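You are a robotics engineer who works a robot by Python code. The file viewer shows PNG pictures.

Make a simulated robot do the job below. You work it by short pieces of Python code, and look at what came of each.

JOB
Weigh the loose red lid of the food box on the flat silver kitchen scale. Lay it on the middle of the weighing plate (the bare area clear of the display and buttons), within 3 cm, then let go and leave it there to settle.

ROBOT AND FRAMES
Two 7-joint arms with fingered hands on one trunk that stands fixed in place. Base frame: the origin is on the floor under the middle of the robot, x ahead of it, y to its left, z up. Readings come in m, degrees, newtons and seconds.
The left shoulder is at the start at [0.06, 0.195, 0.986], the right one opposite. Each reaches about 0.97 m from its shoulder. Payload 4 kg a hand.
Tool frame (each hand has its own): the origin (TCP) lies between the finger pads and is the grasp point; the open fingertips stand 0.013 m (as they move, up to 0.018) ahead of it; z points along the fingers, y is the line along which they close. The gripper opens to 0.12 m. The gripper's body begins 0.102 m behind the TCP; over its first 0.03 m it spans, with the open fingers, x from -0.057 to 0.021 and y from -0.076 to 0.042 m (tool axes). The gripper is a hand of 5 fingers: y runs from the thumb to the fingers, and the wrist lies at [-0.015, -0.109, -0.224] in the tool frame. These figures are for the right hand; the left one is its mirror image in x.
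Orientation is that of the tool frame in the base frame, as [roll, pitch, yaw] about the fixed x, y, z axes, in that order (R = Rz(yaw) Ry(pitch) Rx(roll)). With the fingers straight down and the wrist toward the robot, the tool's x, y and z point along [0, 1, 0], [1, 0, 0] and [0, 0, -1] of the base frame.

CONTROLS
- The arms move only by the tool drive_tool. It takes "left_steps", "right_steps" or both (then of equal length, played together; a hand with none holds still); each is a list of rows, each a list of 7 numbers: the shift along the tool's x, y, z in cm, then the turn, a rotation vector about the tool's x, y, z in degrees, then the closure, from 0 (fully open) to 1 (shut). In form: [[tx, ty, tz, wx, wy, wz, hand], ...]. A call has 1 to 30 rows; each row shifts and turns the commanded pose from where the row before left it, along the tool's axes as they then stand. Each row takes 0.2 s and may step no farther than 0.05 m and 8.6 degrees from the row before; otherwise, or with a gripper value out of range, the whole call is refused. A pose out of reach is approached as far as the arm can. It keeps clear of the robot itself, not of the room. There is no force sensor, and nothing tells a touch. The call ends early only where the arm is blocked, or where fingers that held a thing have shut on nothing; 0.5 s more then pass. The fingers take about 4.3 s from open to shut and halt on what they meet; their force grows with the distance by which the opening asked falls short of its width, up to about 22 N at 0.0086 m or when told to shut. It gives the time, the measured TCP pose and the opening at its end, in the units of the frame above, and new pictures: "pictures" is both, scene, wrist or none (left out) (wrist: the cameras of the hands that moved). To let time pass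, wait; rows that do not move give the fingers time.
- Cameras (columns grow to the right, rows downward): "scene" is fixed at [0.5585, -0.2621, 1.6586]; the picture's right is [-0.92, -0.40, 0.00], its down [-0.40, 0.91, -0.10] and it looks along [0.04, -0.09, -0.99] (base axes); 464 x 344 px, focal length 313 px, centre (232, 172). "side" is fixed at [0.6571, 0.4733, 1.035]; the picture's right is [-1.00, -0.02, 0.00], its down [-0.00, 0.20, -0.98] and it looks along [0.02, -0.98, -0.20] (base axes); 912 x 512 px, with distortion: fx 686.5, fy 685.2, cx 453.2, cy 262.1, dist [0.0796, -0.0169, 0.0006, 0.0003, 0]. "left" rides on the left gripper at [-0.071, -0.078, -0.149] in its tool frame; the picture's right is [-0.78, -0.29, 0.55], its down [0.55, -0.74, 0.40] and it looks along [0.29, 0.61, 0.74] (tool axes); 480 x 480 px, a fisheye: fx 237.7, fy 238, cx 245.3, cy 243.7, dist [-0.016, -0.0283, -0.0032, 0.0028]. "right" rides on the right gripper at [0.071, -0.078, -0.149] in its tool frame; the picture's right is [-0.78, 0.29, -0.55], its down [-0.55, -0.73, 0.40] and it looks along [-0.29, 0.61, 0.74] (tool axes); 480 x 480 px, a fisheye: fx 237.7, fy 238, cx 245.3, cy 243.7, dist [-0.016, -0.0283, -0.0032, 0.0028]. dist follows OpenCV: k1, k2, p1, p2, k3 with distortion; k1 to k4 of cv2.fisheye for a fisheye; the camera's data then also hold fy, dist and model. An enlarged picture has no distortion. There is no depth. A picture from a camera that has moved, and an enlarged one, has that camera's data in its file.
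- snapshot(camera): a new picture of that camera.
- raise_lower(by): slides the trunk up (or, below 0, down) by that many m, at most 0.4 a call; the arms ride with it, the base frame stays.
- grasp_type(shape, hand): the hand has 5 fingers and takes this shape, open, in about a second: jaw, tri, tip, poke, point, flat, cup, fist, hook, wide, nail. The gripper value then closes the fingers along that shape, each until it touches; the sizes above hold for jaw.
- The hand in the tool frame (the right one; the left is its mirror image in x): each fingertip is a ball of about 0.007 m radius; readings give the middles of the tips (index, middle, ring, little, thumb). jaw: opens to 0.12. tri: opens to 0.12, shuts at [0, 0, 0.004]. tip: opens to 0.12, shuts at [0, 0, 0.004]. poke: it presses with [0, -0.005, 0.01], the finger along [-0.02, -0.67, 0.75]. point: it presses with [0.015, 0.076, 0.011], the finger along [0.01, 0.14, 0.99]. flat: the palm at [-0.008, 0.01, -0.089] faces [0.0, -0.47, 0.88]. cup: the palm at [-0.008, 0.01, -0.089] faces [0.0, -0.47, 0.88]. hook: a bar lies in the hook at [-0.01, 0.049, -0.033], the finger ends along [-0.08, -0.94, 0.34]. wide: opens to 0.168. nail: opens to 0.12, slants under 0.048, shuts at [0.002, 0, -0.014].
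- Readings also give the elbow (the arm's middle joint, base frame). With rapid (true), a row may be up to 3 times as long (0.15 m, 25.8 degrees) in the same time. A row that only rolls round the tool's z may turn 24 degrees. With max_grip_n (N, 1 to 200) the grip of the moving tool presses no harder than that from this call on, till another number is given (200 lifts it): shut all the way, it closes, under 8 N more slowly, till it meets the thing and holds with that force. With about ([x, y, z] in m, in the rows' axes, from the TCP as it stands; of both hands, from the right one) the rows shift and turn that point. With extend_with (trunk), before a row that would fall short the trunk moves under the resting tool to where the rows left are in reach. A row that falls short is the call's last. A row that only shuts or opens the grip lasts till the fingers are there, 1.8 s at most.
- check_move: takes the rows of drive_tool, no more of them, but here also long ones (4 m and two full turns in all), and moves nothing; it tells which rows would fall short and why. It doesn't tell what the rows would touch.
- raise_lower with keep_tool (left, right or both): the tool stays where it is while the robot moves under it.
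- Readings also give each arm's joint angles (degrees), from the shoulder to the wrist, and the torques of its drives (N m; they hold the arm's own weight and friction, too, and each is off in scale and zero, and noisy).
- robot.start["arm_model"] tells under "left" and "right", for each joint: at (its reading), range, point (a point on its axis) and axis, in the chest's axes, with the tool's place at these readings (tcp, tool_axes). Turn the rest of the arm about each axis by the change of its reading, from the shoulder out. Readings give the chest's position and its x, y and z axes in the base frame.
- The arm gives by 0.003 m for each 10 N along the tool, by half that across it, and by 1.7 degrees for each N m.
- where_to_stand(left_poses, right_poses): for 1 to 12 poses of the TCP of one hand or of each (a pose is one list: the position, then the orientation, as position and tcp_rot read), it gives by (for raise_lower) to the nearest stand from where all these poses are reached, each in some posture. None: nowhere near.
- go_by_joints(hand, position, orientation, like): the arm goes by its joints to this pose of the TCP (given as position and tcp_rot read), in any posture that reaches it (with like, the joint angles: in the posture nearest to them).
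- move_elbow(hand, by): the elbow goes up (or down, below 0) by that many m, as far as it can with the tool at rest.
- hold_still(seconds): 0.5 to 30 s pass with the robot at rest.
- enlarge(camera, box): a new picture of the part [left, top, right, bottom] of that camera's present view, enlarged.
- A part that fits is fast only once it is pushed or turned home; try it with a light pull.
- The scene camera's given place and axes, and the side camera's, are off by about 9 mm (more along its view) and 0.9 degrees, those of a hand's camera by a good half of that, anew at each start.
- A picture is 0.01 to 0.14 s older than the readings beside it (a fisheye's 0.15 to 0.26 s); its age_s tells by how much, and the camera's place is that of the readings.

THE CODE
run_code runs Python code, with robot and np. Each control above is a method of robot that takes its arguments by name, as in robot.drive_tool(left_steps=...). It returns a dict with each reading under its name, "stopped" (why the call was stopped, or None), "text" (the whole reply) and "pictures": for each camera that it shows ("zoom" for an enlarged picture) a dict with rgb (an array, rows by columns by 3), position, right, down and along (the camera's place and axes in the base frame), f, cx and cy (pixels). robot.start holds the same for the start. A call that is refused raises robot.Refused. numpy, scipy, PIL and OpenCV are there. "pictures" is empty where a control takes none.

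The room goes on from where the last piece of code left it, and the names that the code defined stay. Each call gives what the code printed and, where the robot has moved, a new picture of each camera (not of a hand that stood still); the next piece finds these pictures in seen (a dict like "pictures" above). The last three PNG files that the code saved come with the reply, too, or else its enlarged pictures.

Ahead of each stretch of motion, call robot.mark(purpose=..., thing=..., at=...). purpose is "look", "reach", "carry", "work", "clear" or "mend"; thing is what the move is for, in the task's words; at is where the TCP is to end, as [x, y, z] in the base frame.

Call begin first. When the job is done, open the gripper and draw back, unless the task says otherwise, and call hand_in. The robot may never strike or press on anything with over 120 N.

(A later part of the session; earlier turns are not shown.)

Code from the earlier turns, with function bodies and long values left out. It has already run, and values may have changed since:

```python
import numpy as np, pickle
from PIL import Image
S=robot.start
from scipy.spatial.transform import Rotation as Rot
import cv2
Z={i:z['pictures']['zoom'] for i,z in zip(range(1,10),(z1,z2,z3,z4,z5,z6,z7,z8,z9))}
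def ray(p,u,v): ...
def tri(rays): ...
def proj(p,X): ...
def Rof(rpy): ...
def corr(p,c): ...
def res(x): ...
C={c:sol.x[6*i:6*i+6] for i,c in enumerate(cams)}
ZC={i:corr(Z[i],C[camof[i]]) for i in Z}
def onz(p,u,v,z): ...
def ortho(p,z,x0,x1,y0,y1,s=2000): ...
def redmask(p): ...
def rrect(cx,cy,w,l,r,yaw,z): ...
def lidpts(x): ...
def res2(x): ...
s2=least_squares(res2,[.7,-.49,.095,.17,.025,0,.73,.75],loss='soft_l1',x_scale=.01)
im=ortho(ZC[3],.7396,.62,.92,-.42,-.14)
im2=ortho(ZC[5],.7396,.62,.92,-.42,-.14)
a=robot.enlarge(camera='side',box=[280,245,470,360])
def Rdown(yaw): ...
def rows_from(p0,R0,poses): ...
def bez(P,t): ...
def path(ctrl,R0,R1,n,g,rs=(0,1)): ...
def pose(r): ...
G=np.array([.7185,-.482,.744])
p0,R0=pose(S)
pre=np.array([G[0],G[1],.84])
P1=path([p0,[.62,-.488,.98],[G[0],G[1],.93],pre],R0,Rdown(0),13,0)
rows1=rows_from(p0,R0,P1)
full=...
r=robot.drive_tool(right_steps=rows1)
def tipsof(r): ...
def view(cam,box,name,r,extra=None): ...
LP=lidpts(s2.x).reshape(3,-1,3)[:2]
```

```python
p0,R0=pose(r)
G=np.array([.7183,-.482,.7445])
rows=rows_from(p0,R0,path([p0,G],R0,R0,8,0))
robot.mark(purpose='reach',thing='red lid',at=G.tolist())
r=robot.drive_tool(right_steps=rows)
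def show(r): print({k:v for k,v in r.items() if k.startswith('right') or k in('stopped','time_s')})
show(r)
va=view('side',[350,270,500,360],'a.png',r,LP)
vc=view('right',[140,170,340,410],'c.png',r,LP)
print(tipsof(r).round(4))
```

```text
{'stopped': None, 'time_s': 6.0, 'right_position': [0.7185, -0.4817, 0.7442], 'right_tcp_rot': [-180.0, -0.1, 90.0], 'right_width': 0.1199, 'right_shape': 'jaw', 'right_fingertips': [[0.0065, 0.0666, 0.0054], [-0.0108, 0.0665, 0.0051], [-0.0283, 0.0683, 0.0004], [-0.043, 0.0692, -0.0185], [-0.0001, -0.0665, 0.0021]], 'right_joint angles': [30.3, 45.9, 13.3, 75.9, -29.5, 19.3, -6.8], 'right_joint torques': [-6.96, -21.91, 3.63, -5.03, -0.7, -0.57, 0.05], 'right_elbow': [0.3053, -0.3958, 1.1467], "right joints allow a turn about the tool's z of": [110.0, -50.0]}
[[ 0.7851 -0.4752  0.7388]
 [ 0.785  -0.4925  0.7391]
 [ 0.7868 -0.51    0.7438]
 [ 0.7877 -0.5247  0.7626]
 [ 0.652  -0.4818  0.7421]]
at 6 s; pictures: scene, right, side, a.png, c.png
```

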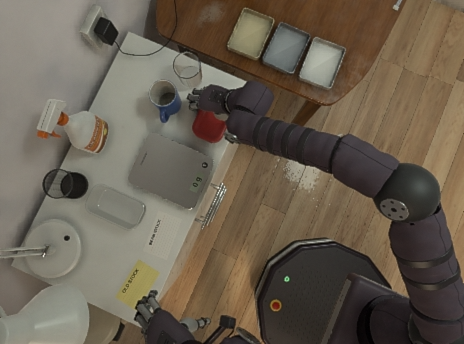

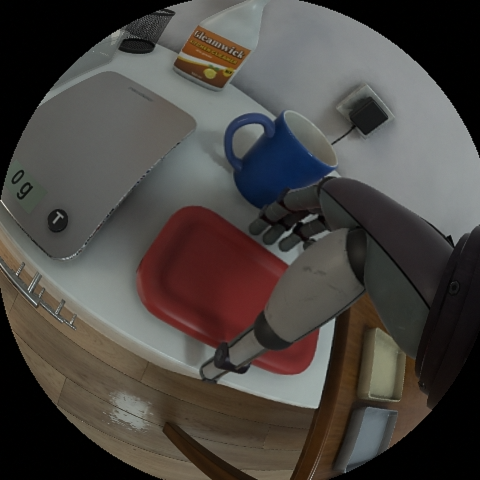

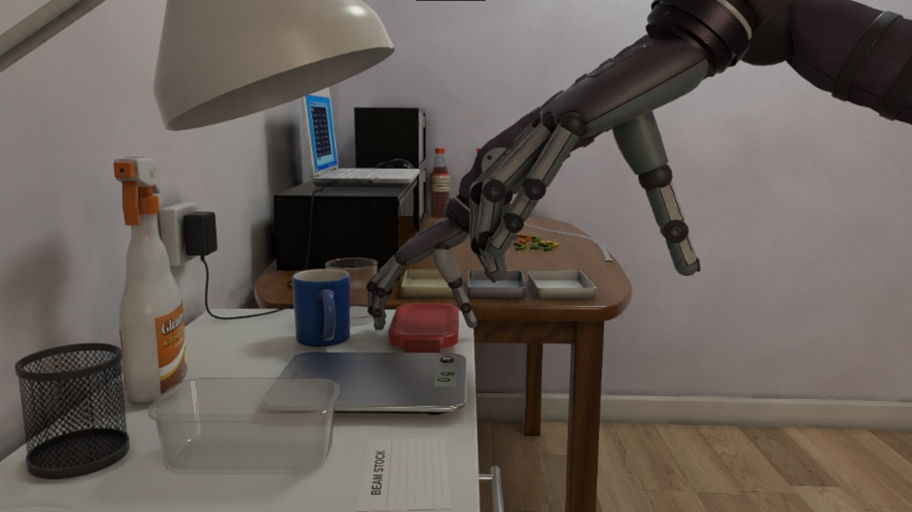

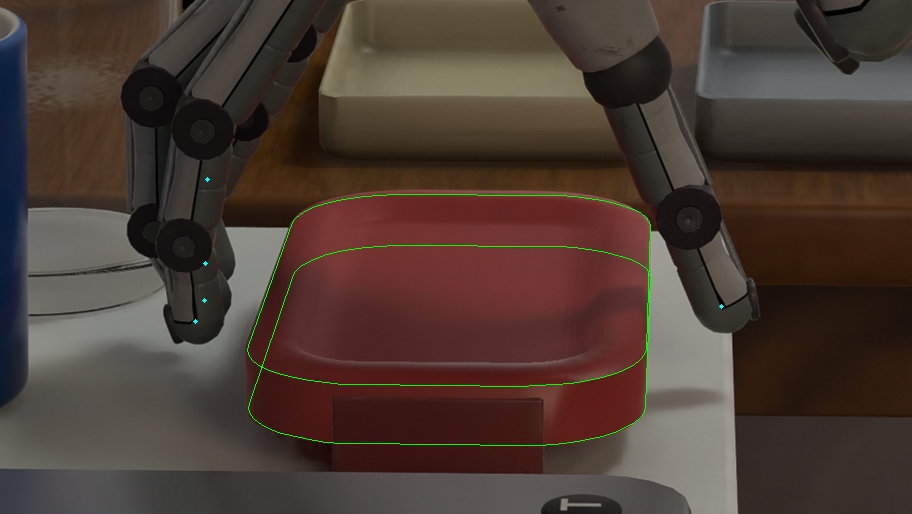

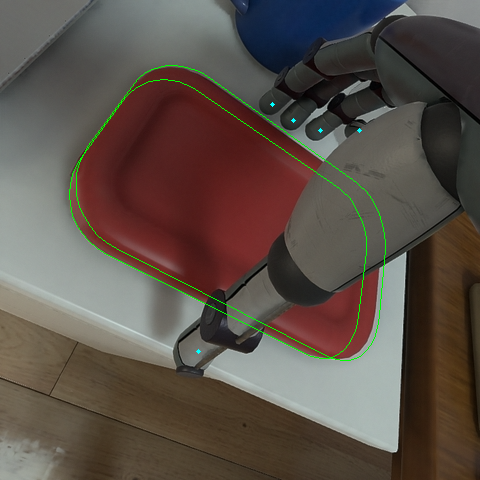

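```python
r=robot.drive_tool(right_steps=[[0,0,0,0,0,0,1]],max_grip_n=10)
show(r)
va=view('side',[350,270,500,360],'a.png',r,LP)
vc=view('right',[140,170,340,410],'c.png',r,LP)
print(tipsof(r).round(4))
```

```text
{'stopped': None, 'time_s': 7.5, 'right_position': [0.7186, -0.4815, 0.7441], 'right_tcp_rot': [-180.0, -0.1, 90.0], 'right_width': 0.0945, 'right_shape': 'jaw', 'right_fingertips': [[0.0056, 0.055, 0.0054], [-0.011, 0.0544, 0.0053], [-0.0281, 0.0556, -0.0003], [-0.0427, 0.0526, -0.0152], [0.0, -0.0525, 0.0045]], 'right_joint angles': [30.3, 46.0, 13.3, 75.9, -29.5, 19.3, -6.8], 'right_joint torques': [-6.47, -22.25, 4.06, -5.07, -0.62, -0.5, 0.0], 'right_elbow': [0.3053, -0.3958, 1.1467], "right joints allow a turn about the tool's z of": [110.0, -50.0]}
[[ 0.7736 -0.4759  0.7387]
 [ 0.773  -0.4925  0.7388]
 [ 0.7742 -0.5096  0.7444]
 [ 0.7712 -0.5242  0.7592]
 [ 0.6661 -0.4815  0.7396]]
at 8 s; pictures: scene, right, side, a.png, c.png
```

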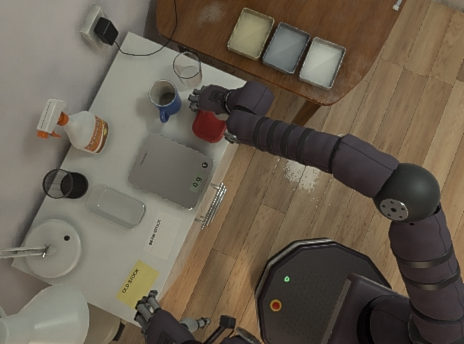

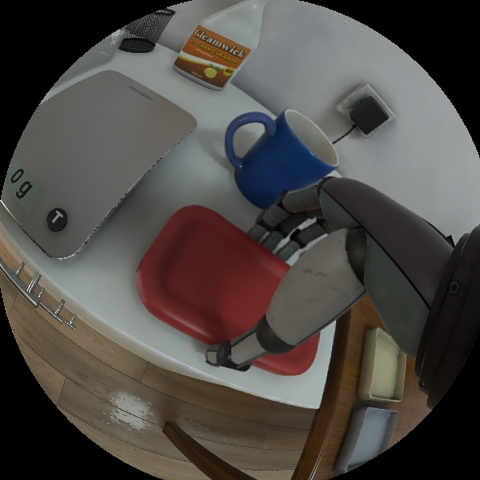

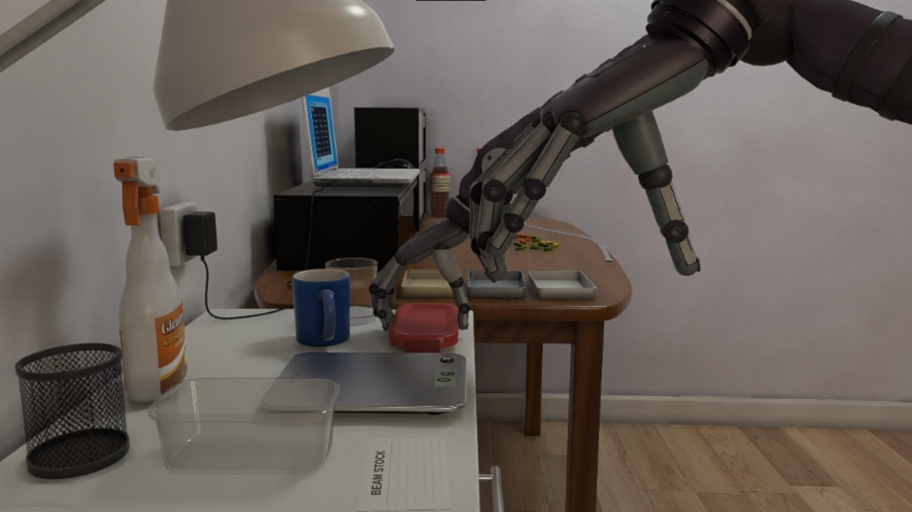

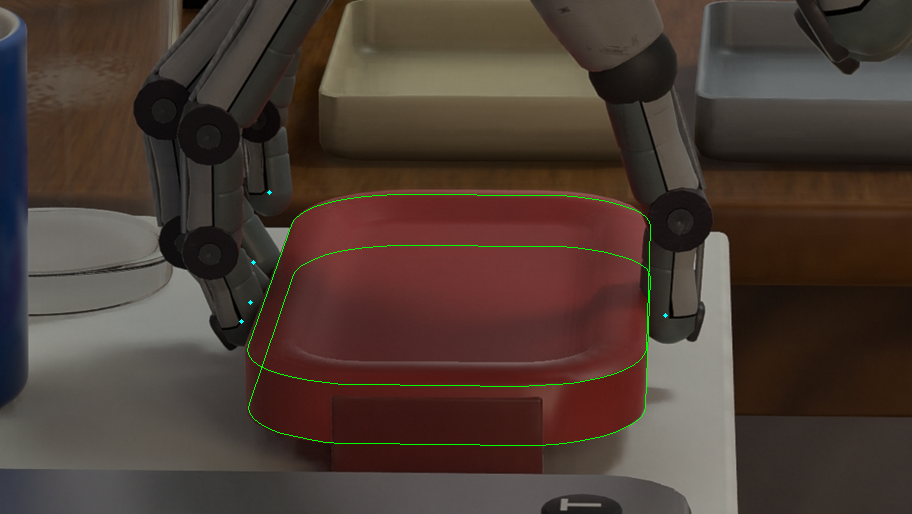

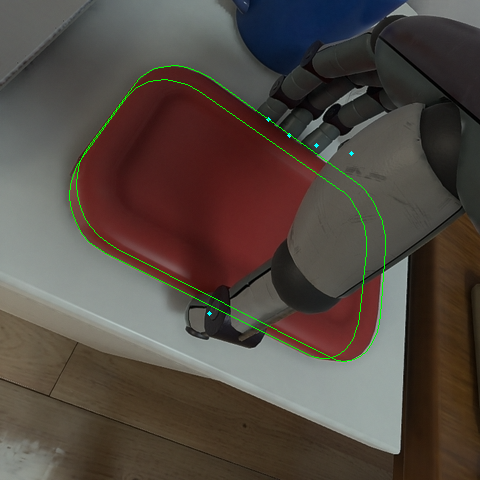

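```python
p0,R0=pose(r);pg,Rg=p0.copy(),R0.copy()
lid_c=np.array([.7192,-.4875,.7395]);lid_t=R0.T@(lid_c-p0)
LT=(LP+[.0003,.0012,0]-p0)@R0
flap=np.array([[.7192+sx*.025,-.4875+sy*.086,.72] for sx in(-1,1) for sy in(-1,1)]);FT=(flap-p0)@R0
TT=np.array(r['right_fingertips'])
R1=Rot.from_euler('z',49,degrees=True).as_matrix()@R0
tgt=np.array([.786,-.280,.7395+.0196]);Pp=tgt-R1@lid_t
over=Pp+[0,0,.022]
PC=path([p0,p0+[0,0,.09],[.712,-.44,.83],[.745,-.29,.83],over+[0,0,.05],over],R0,R1,20,1,rs=(.25,.92))
for q,Q,g in PC:
    pts=np.vstack([LT[0],(LT[0]+np.roll(LT[0],1,0))/2,TT[:4]+[0,.028,0]])@Q.T+q
    dm=np.linalg.norm(pts[:,:2]-[.864,-.466],axis=1).min()-.039
    dh=np.linalg.norm(pts[:,:2]-[.845,-.405],axis=1).min()-.012
    dg=np.linalg.norm(pts[:,:2]-[.835,-.567],axis=1).min()-.039
    print(q.round(3),round(dm,3),round(dh,3),round(dg,3),(FT@Q.T+q)[:,2].min().round(3),(FT@Q.T+q)[:,1].max().round(3))
print(Pp,(FT@R1.T+Pp).round(3))
rowsC=rows_from(p0,R0,PC);print(np.abs(rowsC).max(0))
print(robot.check_move(right_steps=rowsC)['text'])
```

```text
[ 0.719 -0.481  0.746] 0.024 0.069 0.017 0.722 -0.401
[ 0.719 -0.481  0.752] 0.024 0.069 0.017 0.728 -0.401
[ 0.719 -0.481  0.762] 0.024 0.069 0.017 0.738 -0.401
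[ 0.718 -0.479  0.774] 0.024 0.069 0.019 0.75 -0.399
[ 0.718 -0.474  0.788] 0.024 0.065 0.023 0.764 -0.394
[ 0.719 -0.463  0.802] 0.024 0.056 0.032 0.778 -0.383
[ 0.721 -0.448  0.813] 0.02 0.042 0.042 0.789 -0.367
[ 0.723 -0.429  0.82 ] 0.016 0.029 0.048 0.796 -0.346
[ 0.727 -0.408  0.824] 0.02 0.02 0.06 0.8 -0.324
[ 0.732 -0.387  0.826] 0.03 0.011 0.076 0.802 -0.303
[ 0.738 -0.366  0.828] 0.03 0.024 0.094 0.804 -0.283
[ 0.744 -0.346  0.828] 0.038 0.015 0.109 0.804 -0.263
[ 0.751 -0.327  0.827] 0.05 0.017 0.123 0.803 -0.246
[ 0.759 -0.309  0.825] 0.059 0.027 0.137 0.801 -0.231
[ 0.766 -0.294  0.82 ] 0.066 0.032 0.151 0.796 -0.219
[ 0.774 -0.283  0.813] 0.072 0.036 0.162 0.789 -0.21
[ 0.779 -0.278  0.803] 0.075 0.039 0.168 0.779 -0.206
[ 0.781 -0.277  0.794] 0.076 0.039 0.169 0.77 -0.205
[ 0.781 -0.277  0.788] 0.076 0.039 0.169 0.764 -0.205
[ 0.781 -0.277  0.786] 0.076 0.039 0.169 0.762 -0.205
[ 0.78107811 -0.27651647  0.7637    ] [[ 0.835 -0.355  0.74 ]
 [ 0.705 -0.242  0.74 ]
 [ 0.867 -0.318  0.74 ]
 [ 0.737 -0.205  0.74 ]]
[1.98154142e+00 1.60226989e+00 1.42681194e+00 9.54134548e-03
 6.89269313e-16 5.46678272e+00 1.00000000e+00]
every row is in reach
right fingertips at the last pose, as now bent (base frame): [[0.812, -0.231, 0.78], [0.825, -0.242, 0.78], [0.838, -0.253, 0.785], [0.848, -0.264, 0.8], [0.746, -0.316, 0.781]]
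at 8 s; pictures: scene, side
```

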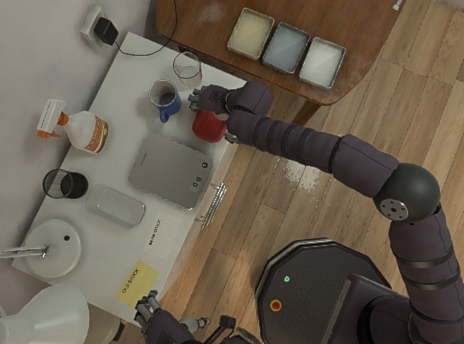

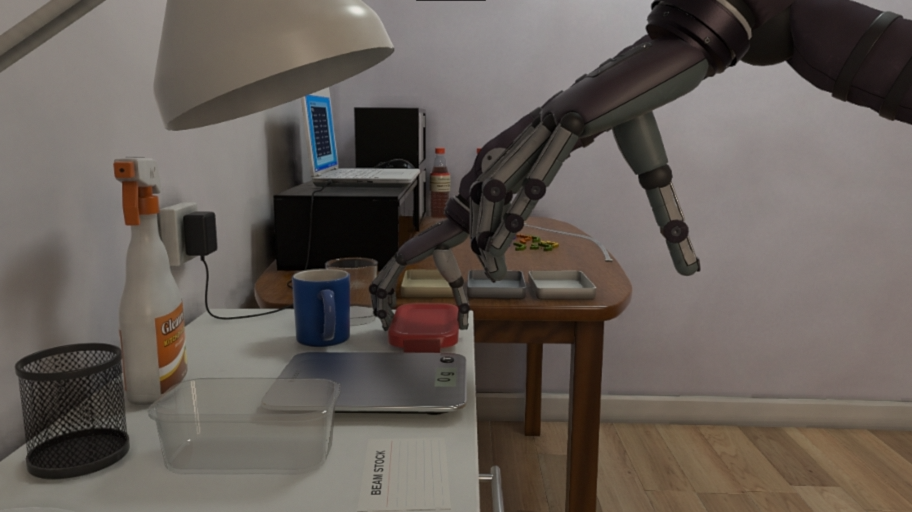

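```python
PC=path([p0,p0+[0,0,.09],[.708,-.44,.83],[.74,-.29,.83],over+[0,0,.05],over],R0,R1,18,1,rs=(.28,.93))
rowsC=rows_from(p0,R0,PC)
robot.mark(purpose='carry',thing='red lid',at=Pp.round(4).tolist())
r=robot.drive_tool(right_steps=rowsC)
show(r)
p,R=pose(r);LN=LT@R.T+p
plate=rrect(.7685,-.280,.217,.168,.02,0,.7396)
va=view('side',[250,300,490,430],'a.png',r,list(LN))
vb=view('scene',[115,115,230,220],'b.png',r,list(LN)+[plate])
vc=view('right',[140,170,340,410],'c.png',r,list(LN)+[plate])
```

```text
{'stopped': None, 'time_s': 11.5, 'right_position': [0.7814, -0.276, 0.7847], 'right_tcp_rot': [-179.8, -0.3, 138.9], 'right_width': 0.0947, 'right_shape': 'jaw', 'right_fingertips': [[0.0056, 0.055, 0.0054], [-0.011, 0.0544, 0.0053], [-0.0281, 0.0556, -0.0003], [-0.0436, 0.0519, -0.0153], [0.0, -0.0525, 0.0045]], 'right_joint angles': [25.3, 61.2, 41.6, 53.2, -29.7, 52.1, -48.3], 'right_joint torques': [-8.21, -23.16, 6.37, -3.47, -0.23, -0.37, -0.03], 'right_elbow': [0.3631, -0.3541, 1.0827], "right joints allow a turn about the tool's z of": [80.0, -10.0]}
at 11 s; pictures: scene, right, side, a.png, b.png, c.png
```

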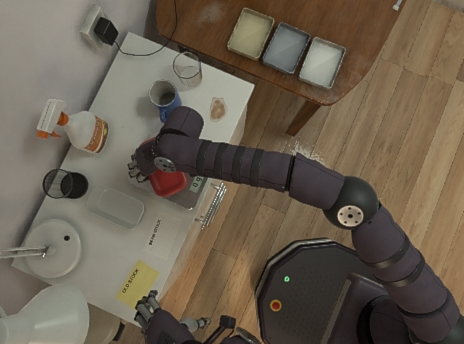

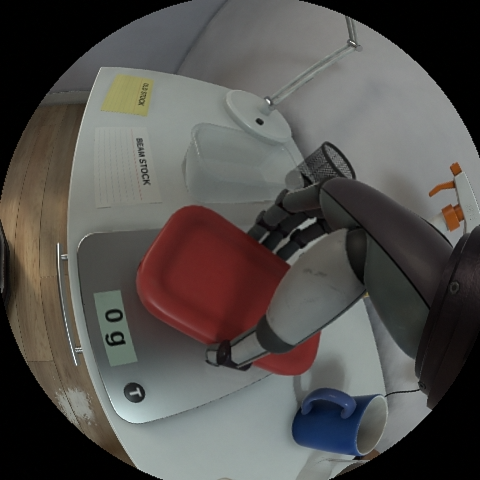

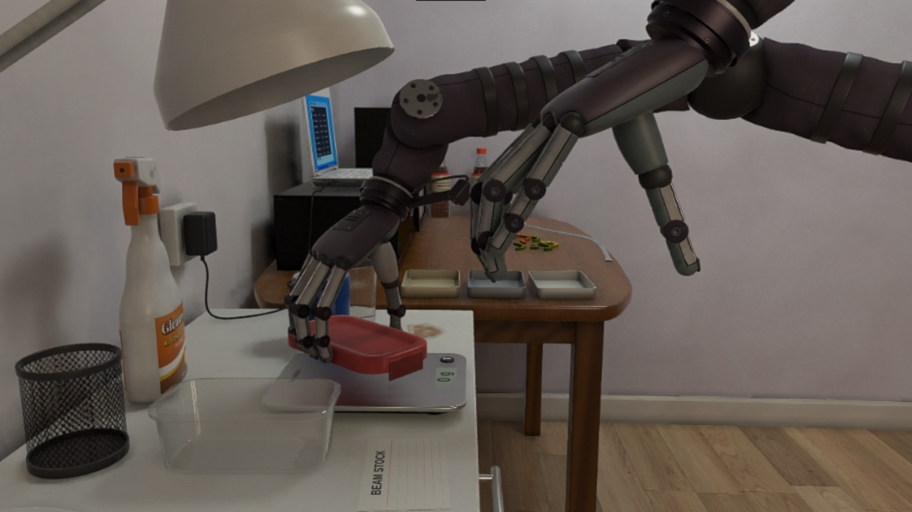

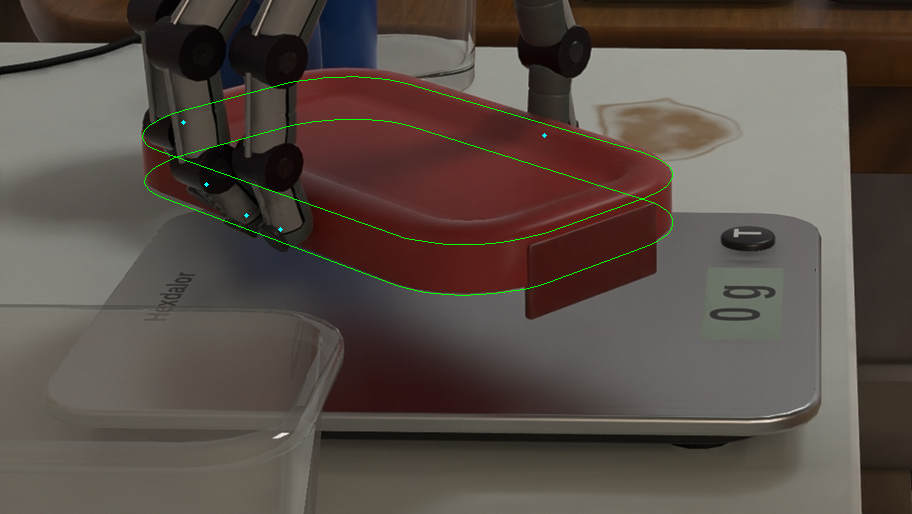

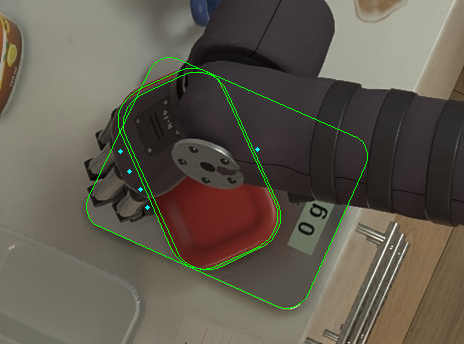

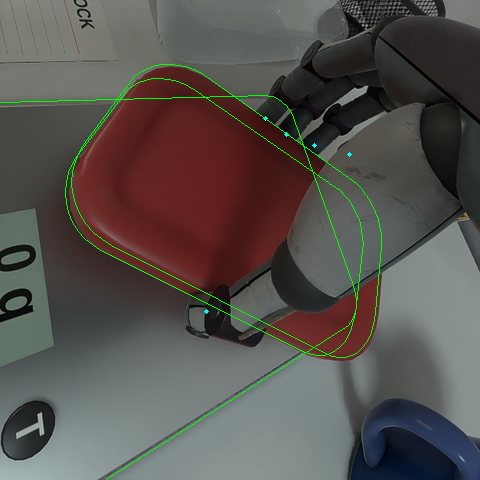

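```python
n=R[:,0];pc=p+R@(lid_t+[.086,0,0])
zs=[]
for uv in [(531,318),(657,271)]:
    o,d=ray(va,*uv);X=o+d*((pc-o)@n)/(d@n);print(X.round(4));zs.append(X[2])
drop=float(np.clip(np.mean(zs)-.7396,.020,.0235));print(drop)
Pq=np.array([.7795,-.276,p[2]-drop])
robot.mark(purpose='carry',thing='red lid',at=Pq.round(4).tolist())
r=robot.drive_tool(right_steps=rows_from(p,R,path([p,Pq],R,R,5,1)))
show(r)
p,R=pose(r);LN=LT@R.T+p
va=view('side',[250,300,490,430],'a.png',r)
vb=view('scene',[115,115,230,220],'b.png',r,[plate])
```

```text
[ 0.7389 -0.2028  0.7642]
[ 0.7066 -0.2399  0.7642]
0.0235
{'stopped': None, 'time_s': 12.9, 'right_position': [0.7796, -0.2772, 0.762], 'right_tcp_rot': [-179.9, -0.3, 138.8], 'right_width': 0.0947, 'right_shape': 'jaw', 'right_fingertips': [[0.0056, 0.055, 0.0054], [-0.011, 0.0544, 0.0053], [-0.0281, 0.0556, -0.0003], [-0.0436, 0.0519, -0.0153], [0.0, -0.0525, 0.0045]], 'right_joint angles': [27.0, 62.7, 42.8, 55.1, -31.9, 50.0, -48.0], 'right_joint torques': [-7.98, -23.27, 6.36, -2.76, -0.02, -0.3, 0.04], 'right_elbow': [0.3641, -0.3625, 1.0706], "right joints allow a turn about the tool's z of": [70.0, -20.0]}
at 13 s; pictures: scene, right, side, a.png, b.png
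```

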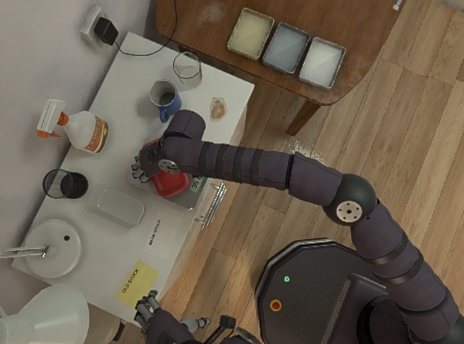

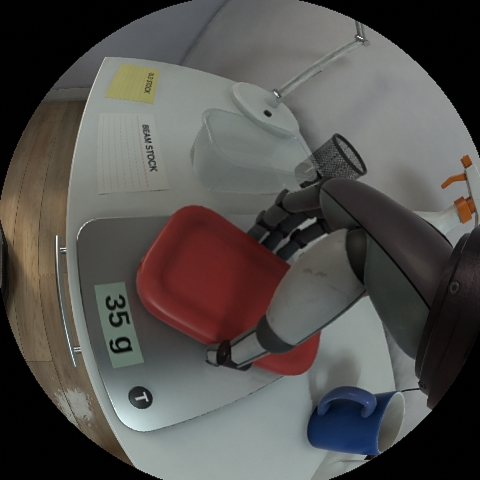

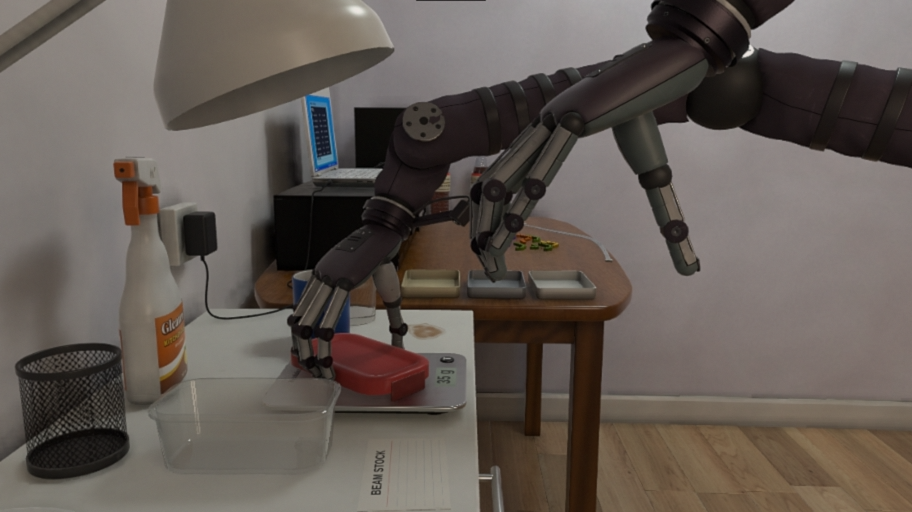

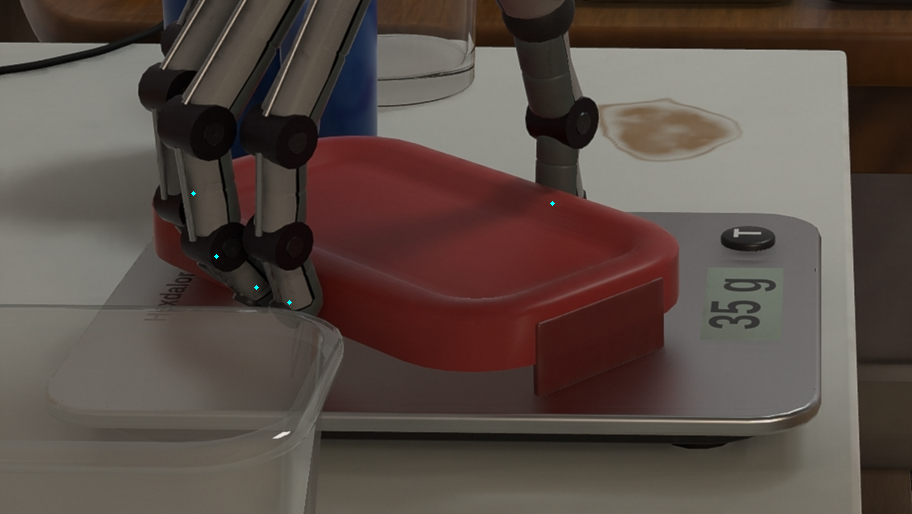

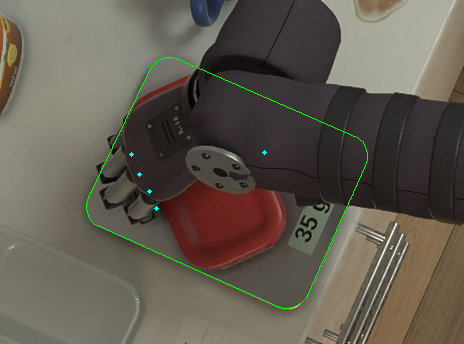

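```python
E=np.array([.66,-.40,.92])
robot.mark(purpose='clear',thing='red lid',at=E.tolist())
r=robot.drive_tool(right_steps=[[0,0,0,0,0,0,0]])
show(r)
if r['right_width']>.112 and r['stopped'] is None:
    p,R=pose(r)
    r=robot.drive_tool(right_steps=rows_from(p,R,path([p,p+[0,0,.08],p+[0,0,.15],E],R,Rdown(20),12,0,rs=(.25,1))))
    show(r)
    r=robot.hold_still(seconds=2)
va=view('side',[250,300,490,430],'a.png',r)
vb=view('scene',[115,115,230,220],'b.png',r,[plate])
Image.fromarray(ortho(vb,.76,.62,.92,-.42,-.14)).save('c.png')
```

```text
{'stopped': None, 'time_s': 15.0, 'right_position': [0.7795, -0.2771, 0.762], 'right_tcp_rot': [-179.9, -0.3, 138.8], 'right_width': 0.1127, 'right_shape': 'jaw', 'right_fingertips': [[0.0059, 0.0668, 0.0051], [-0.0108, 0.0669, 0.0053], [-0.0275, 0.0667, -0.0013], [-0.0427, 0.0692, -0.0181], [-0.0005, -0.067, 0.0006]], 'right_joint angles': [27.0, 62.7, 42.8, 55.1, -31.9, 49.9, -48.0], 'right_joint torques': [-8.4, -23.2, 6.59, -3.09, -0.14, -0.28, 0.04], 'right_elbow': [0.3641, -0.3625, 1.0706], "right joints allow a turn about the tool's z of": [70.0, -20.0]}
{'stopped': None, 'time_s': 18.5, 'right_position': [0.6581, -0.3992, 0.9189], 'right_tcp_rot': [179.9, 0.4, 110.1], 'right_width': 0.1127, 'right_shape': 'jaw', 'right_fingertips': [[0.0059, 0.0668, 0.0051], [-0.0108, 0.0669, 0.0053], [-0.0275, 0.0667, -0.0013], [-0.0427, 0.0692, -0.0181], [-0.0005, -0.067, 0.0006]], 'right_joint angles': [37.9, 25.2, 33.5, 87.3, -19.9, 37.0, -25.7], 'right_joint torques': [-4.62, -17.88, 5.34, -5.16, -0.46, -0.42, 0.01], 'right_elbow': [0.2119, -0.3871, 1.2392], "right joints allow a turn about the tool's z of": [160.0, -80.0]}
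at 23 s; pictures: scene, right, side, a.png, b.png, c.png
```

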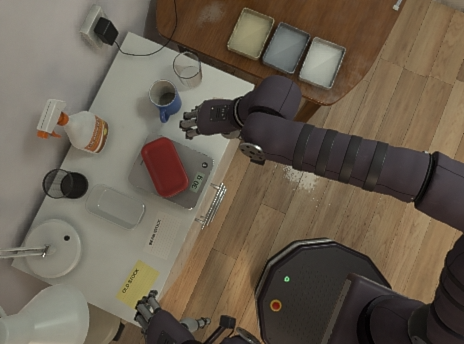

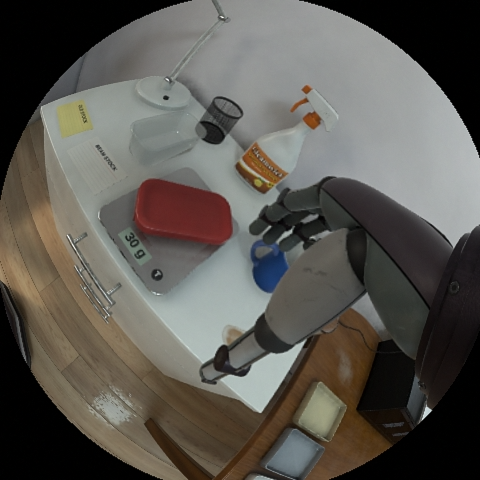

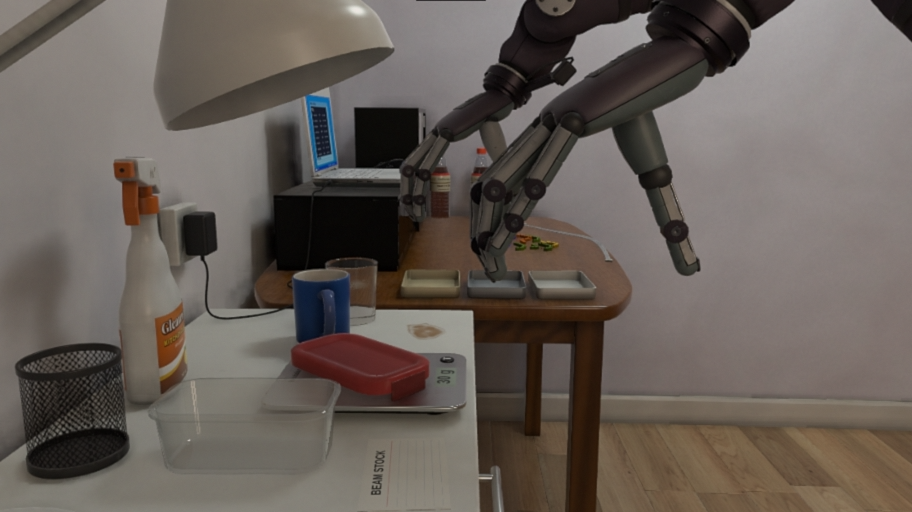

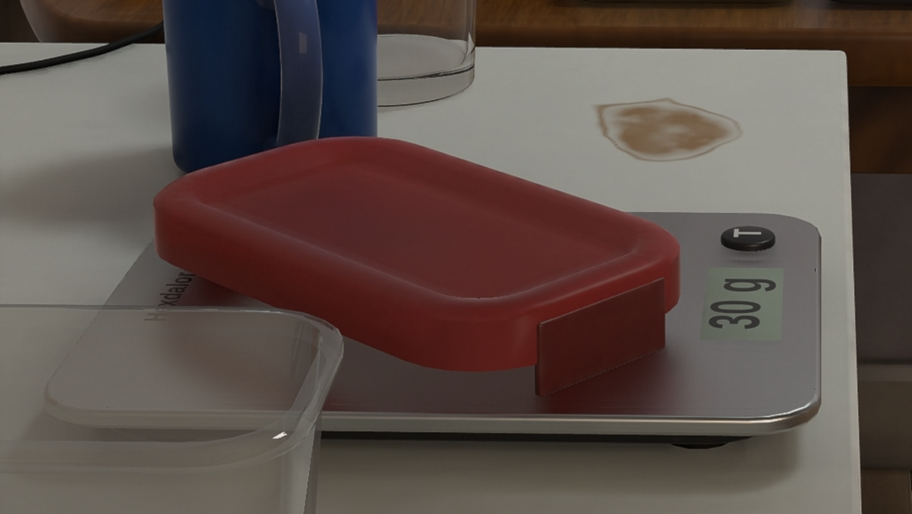

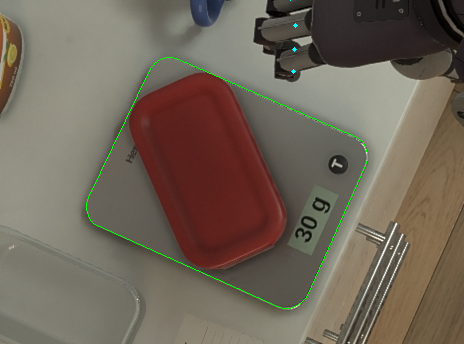

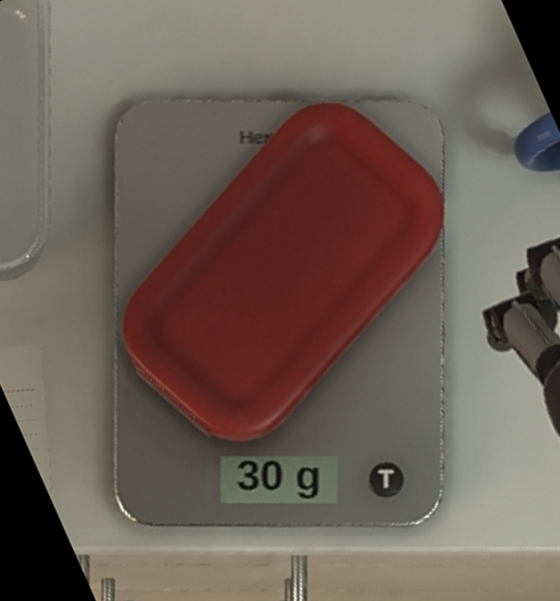

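Request:
hand_in()

```text
Handed in.
```

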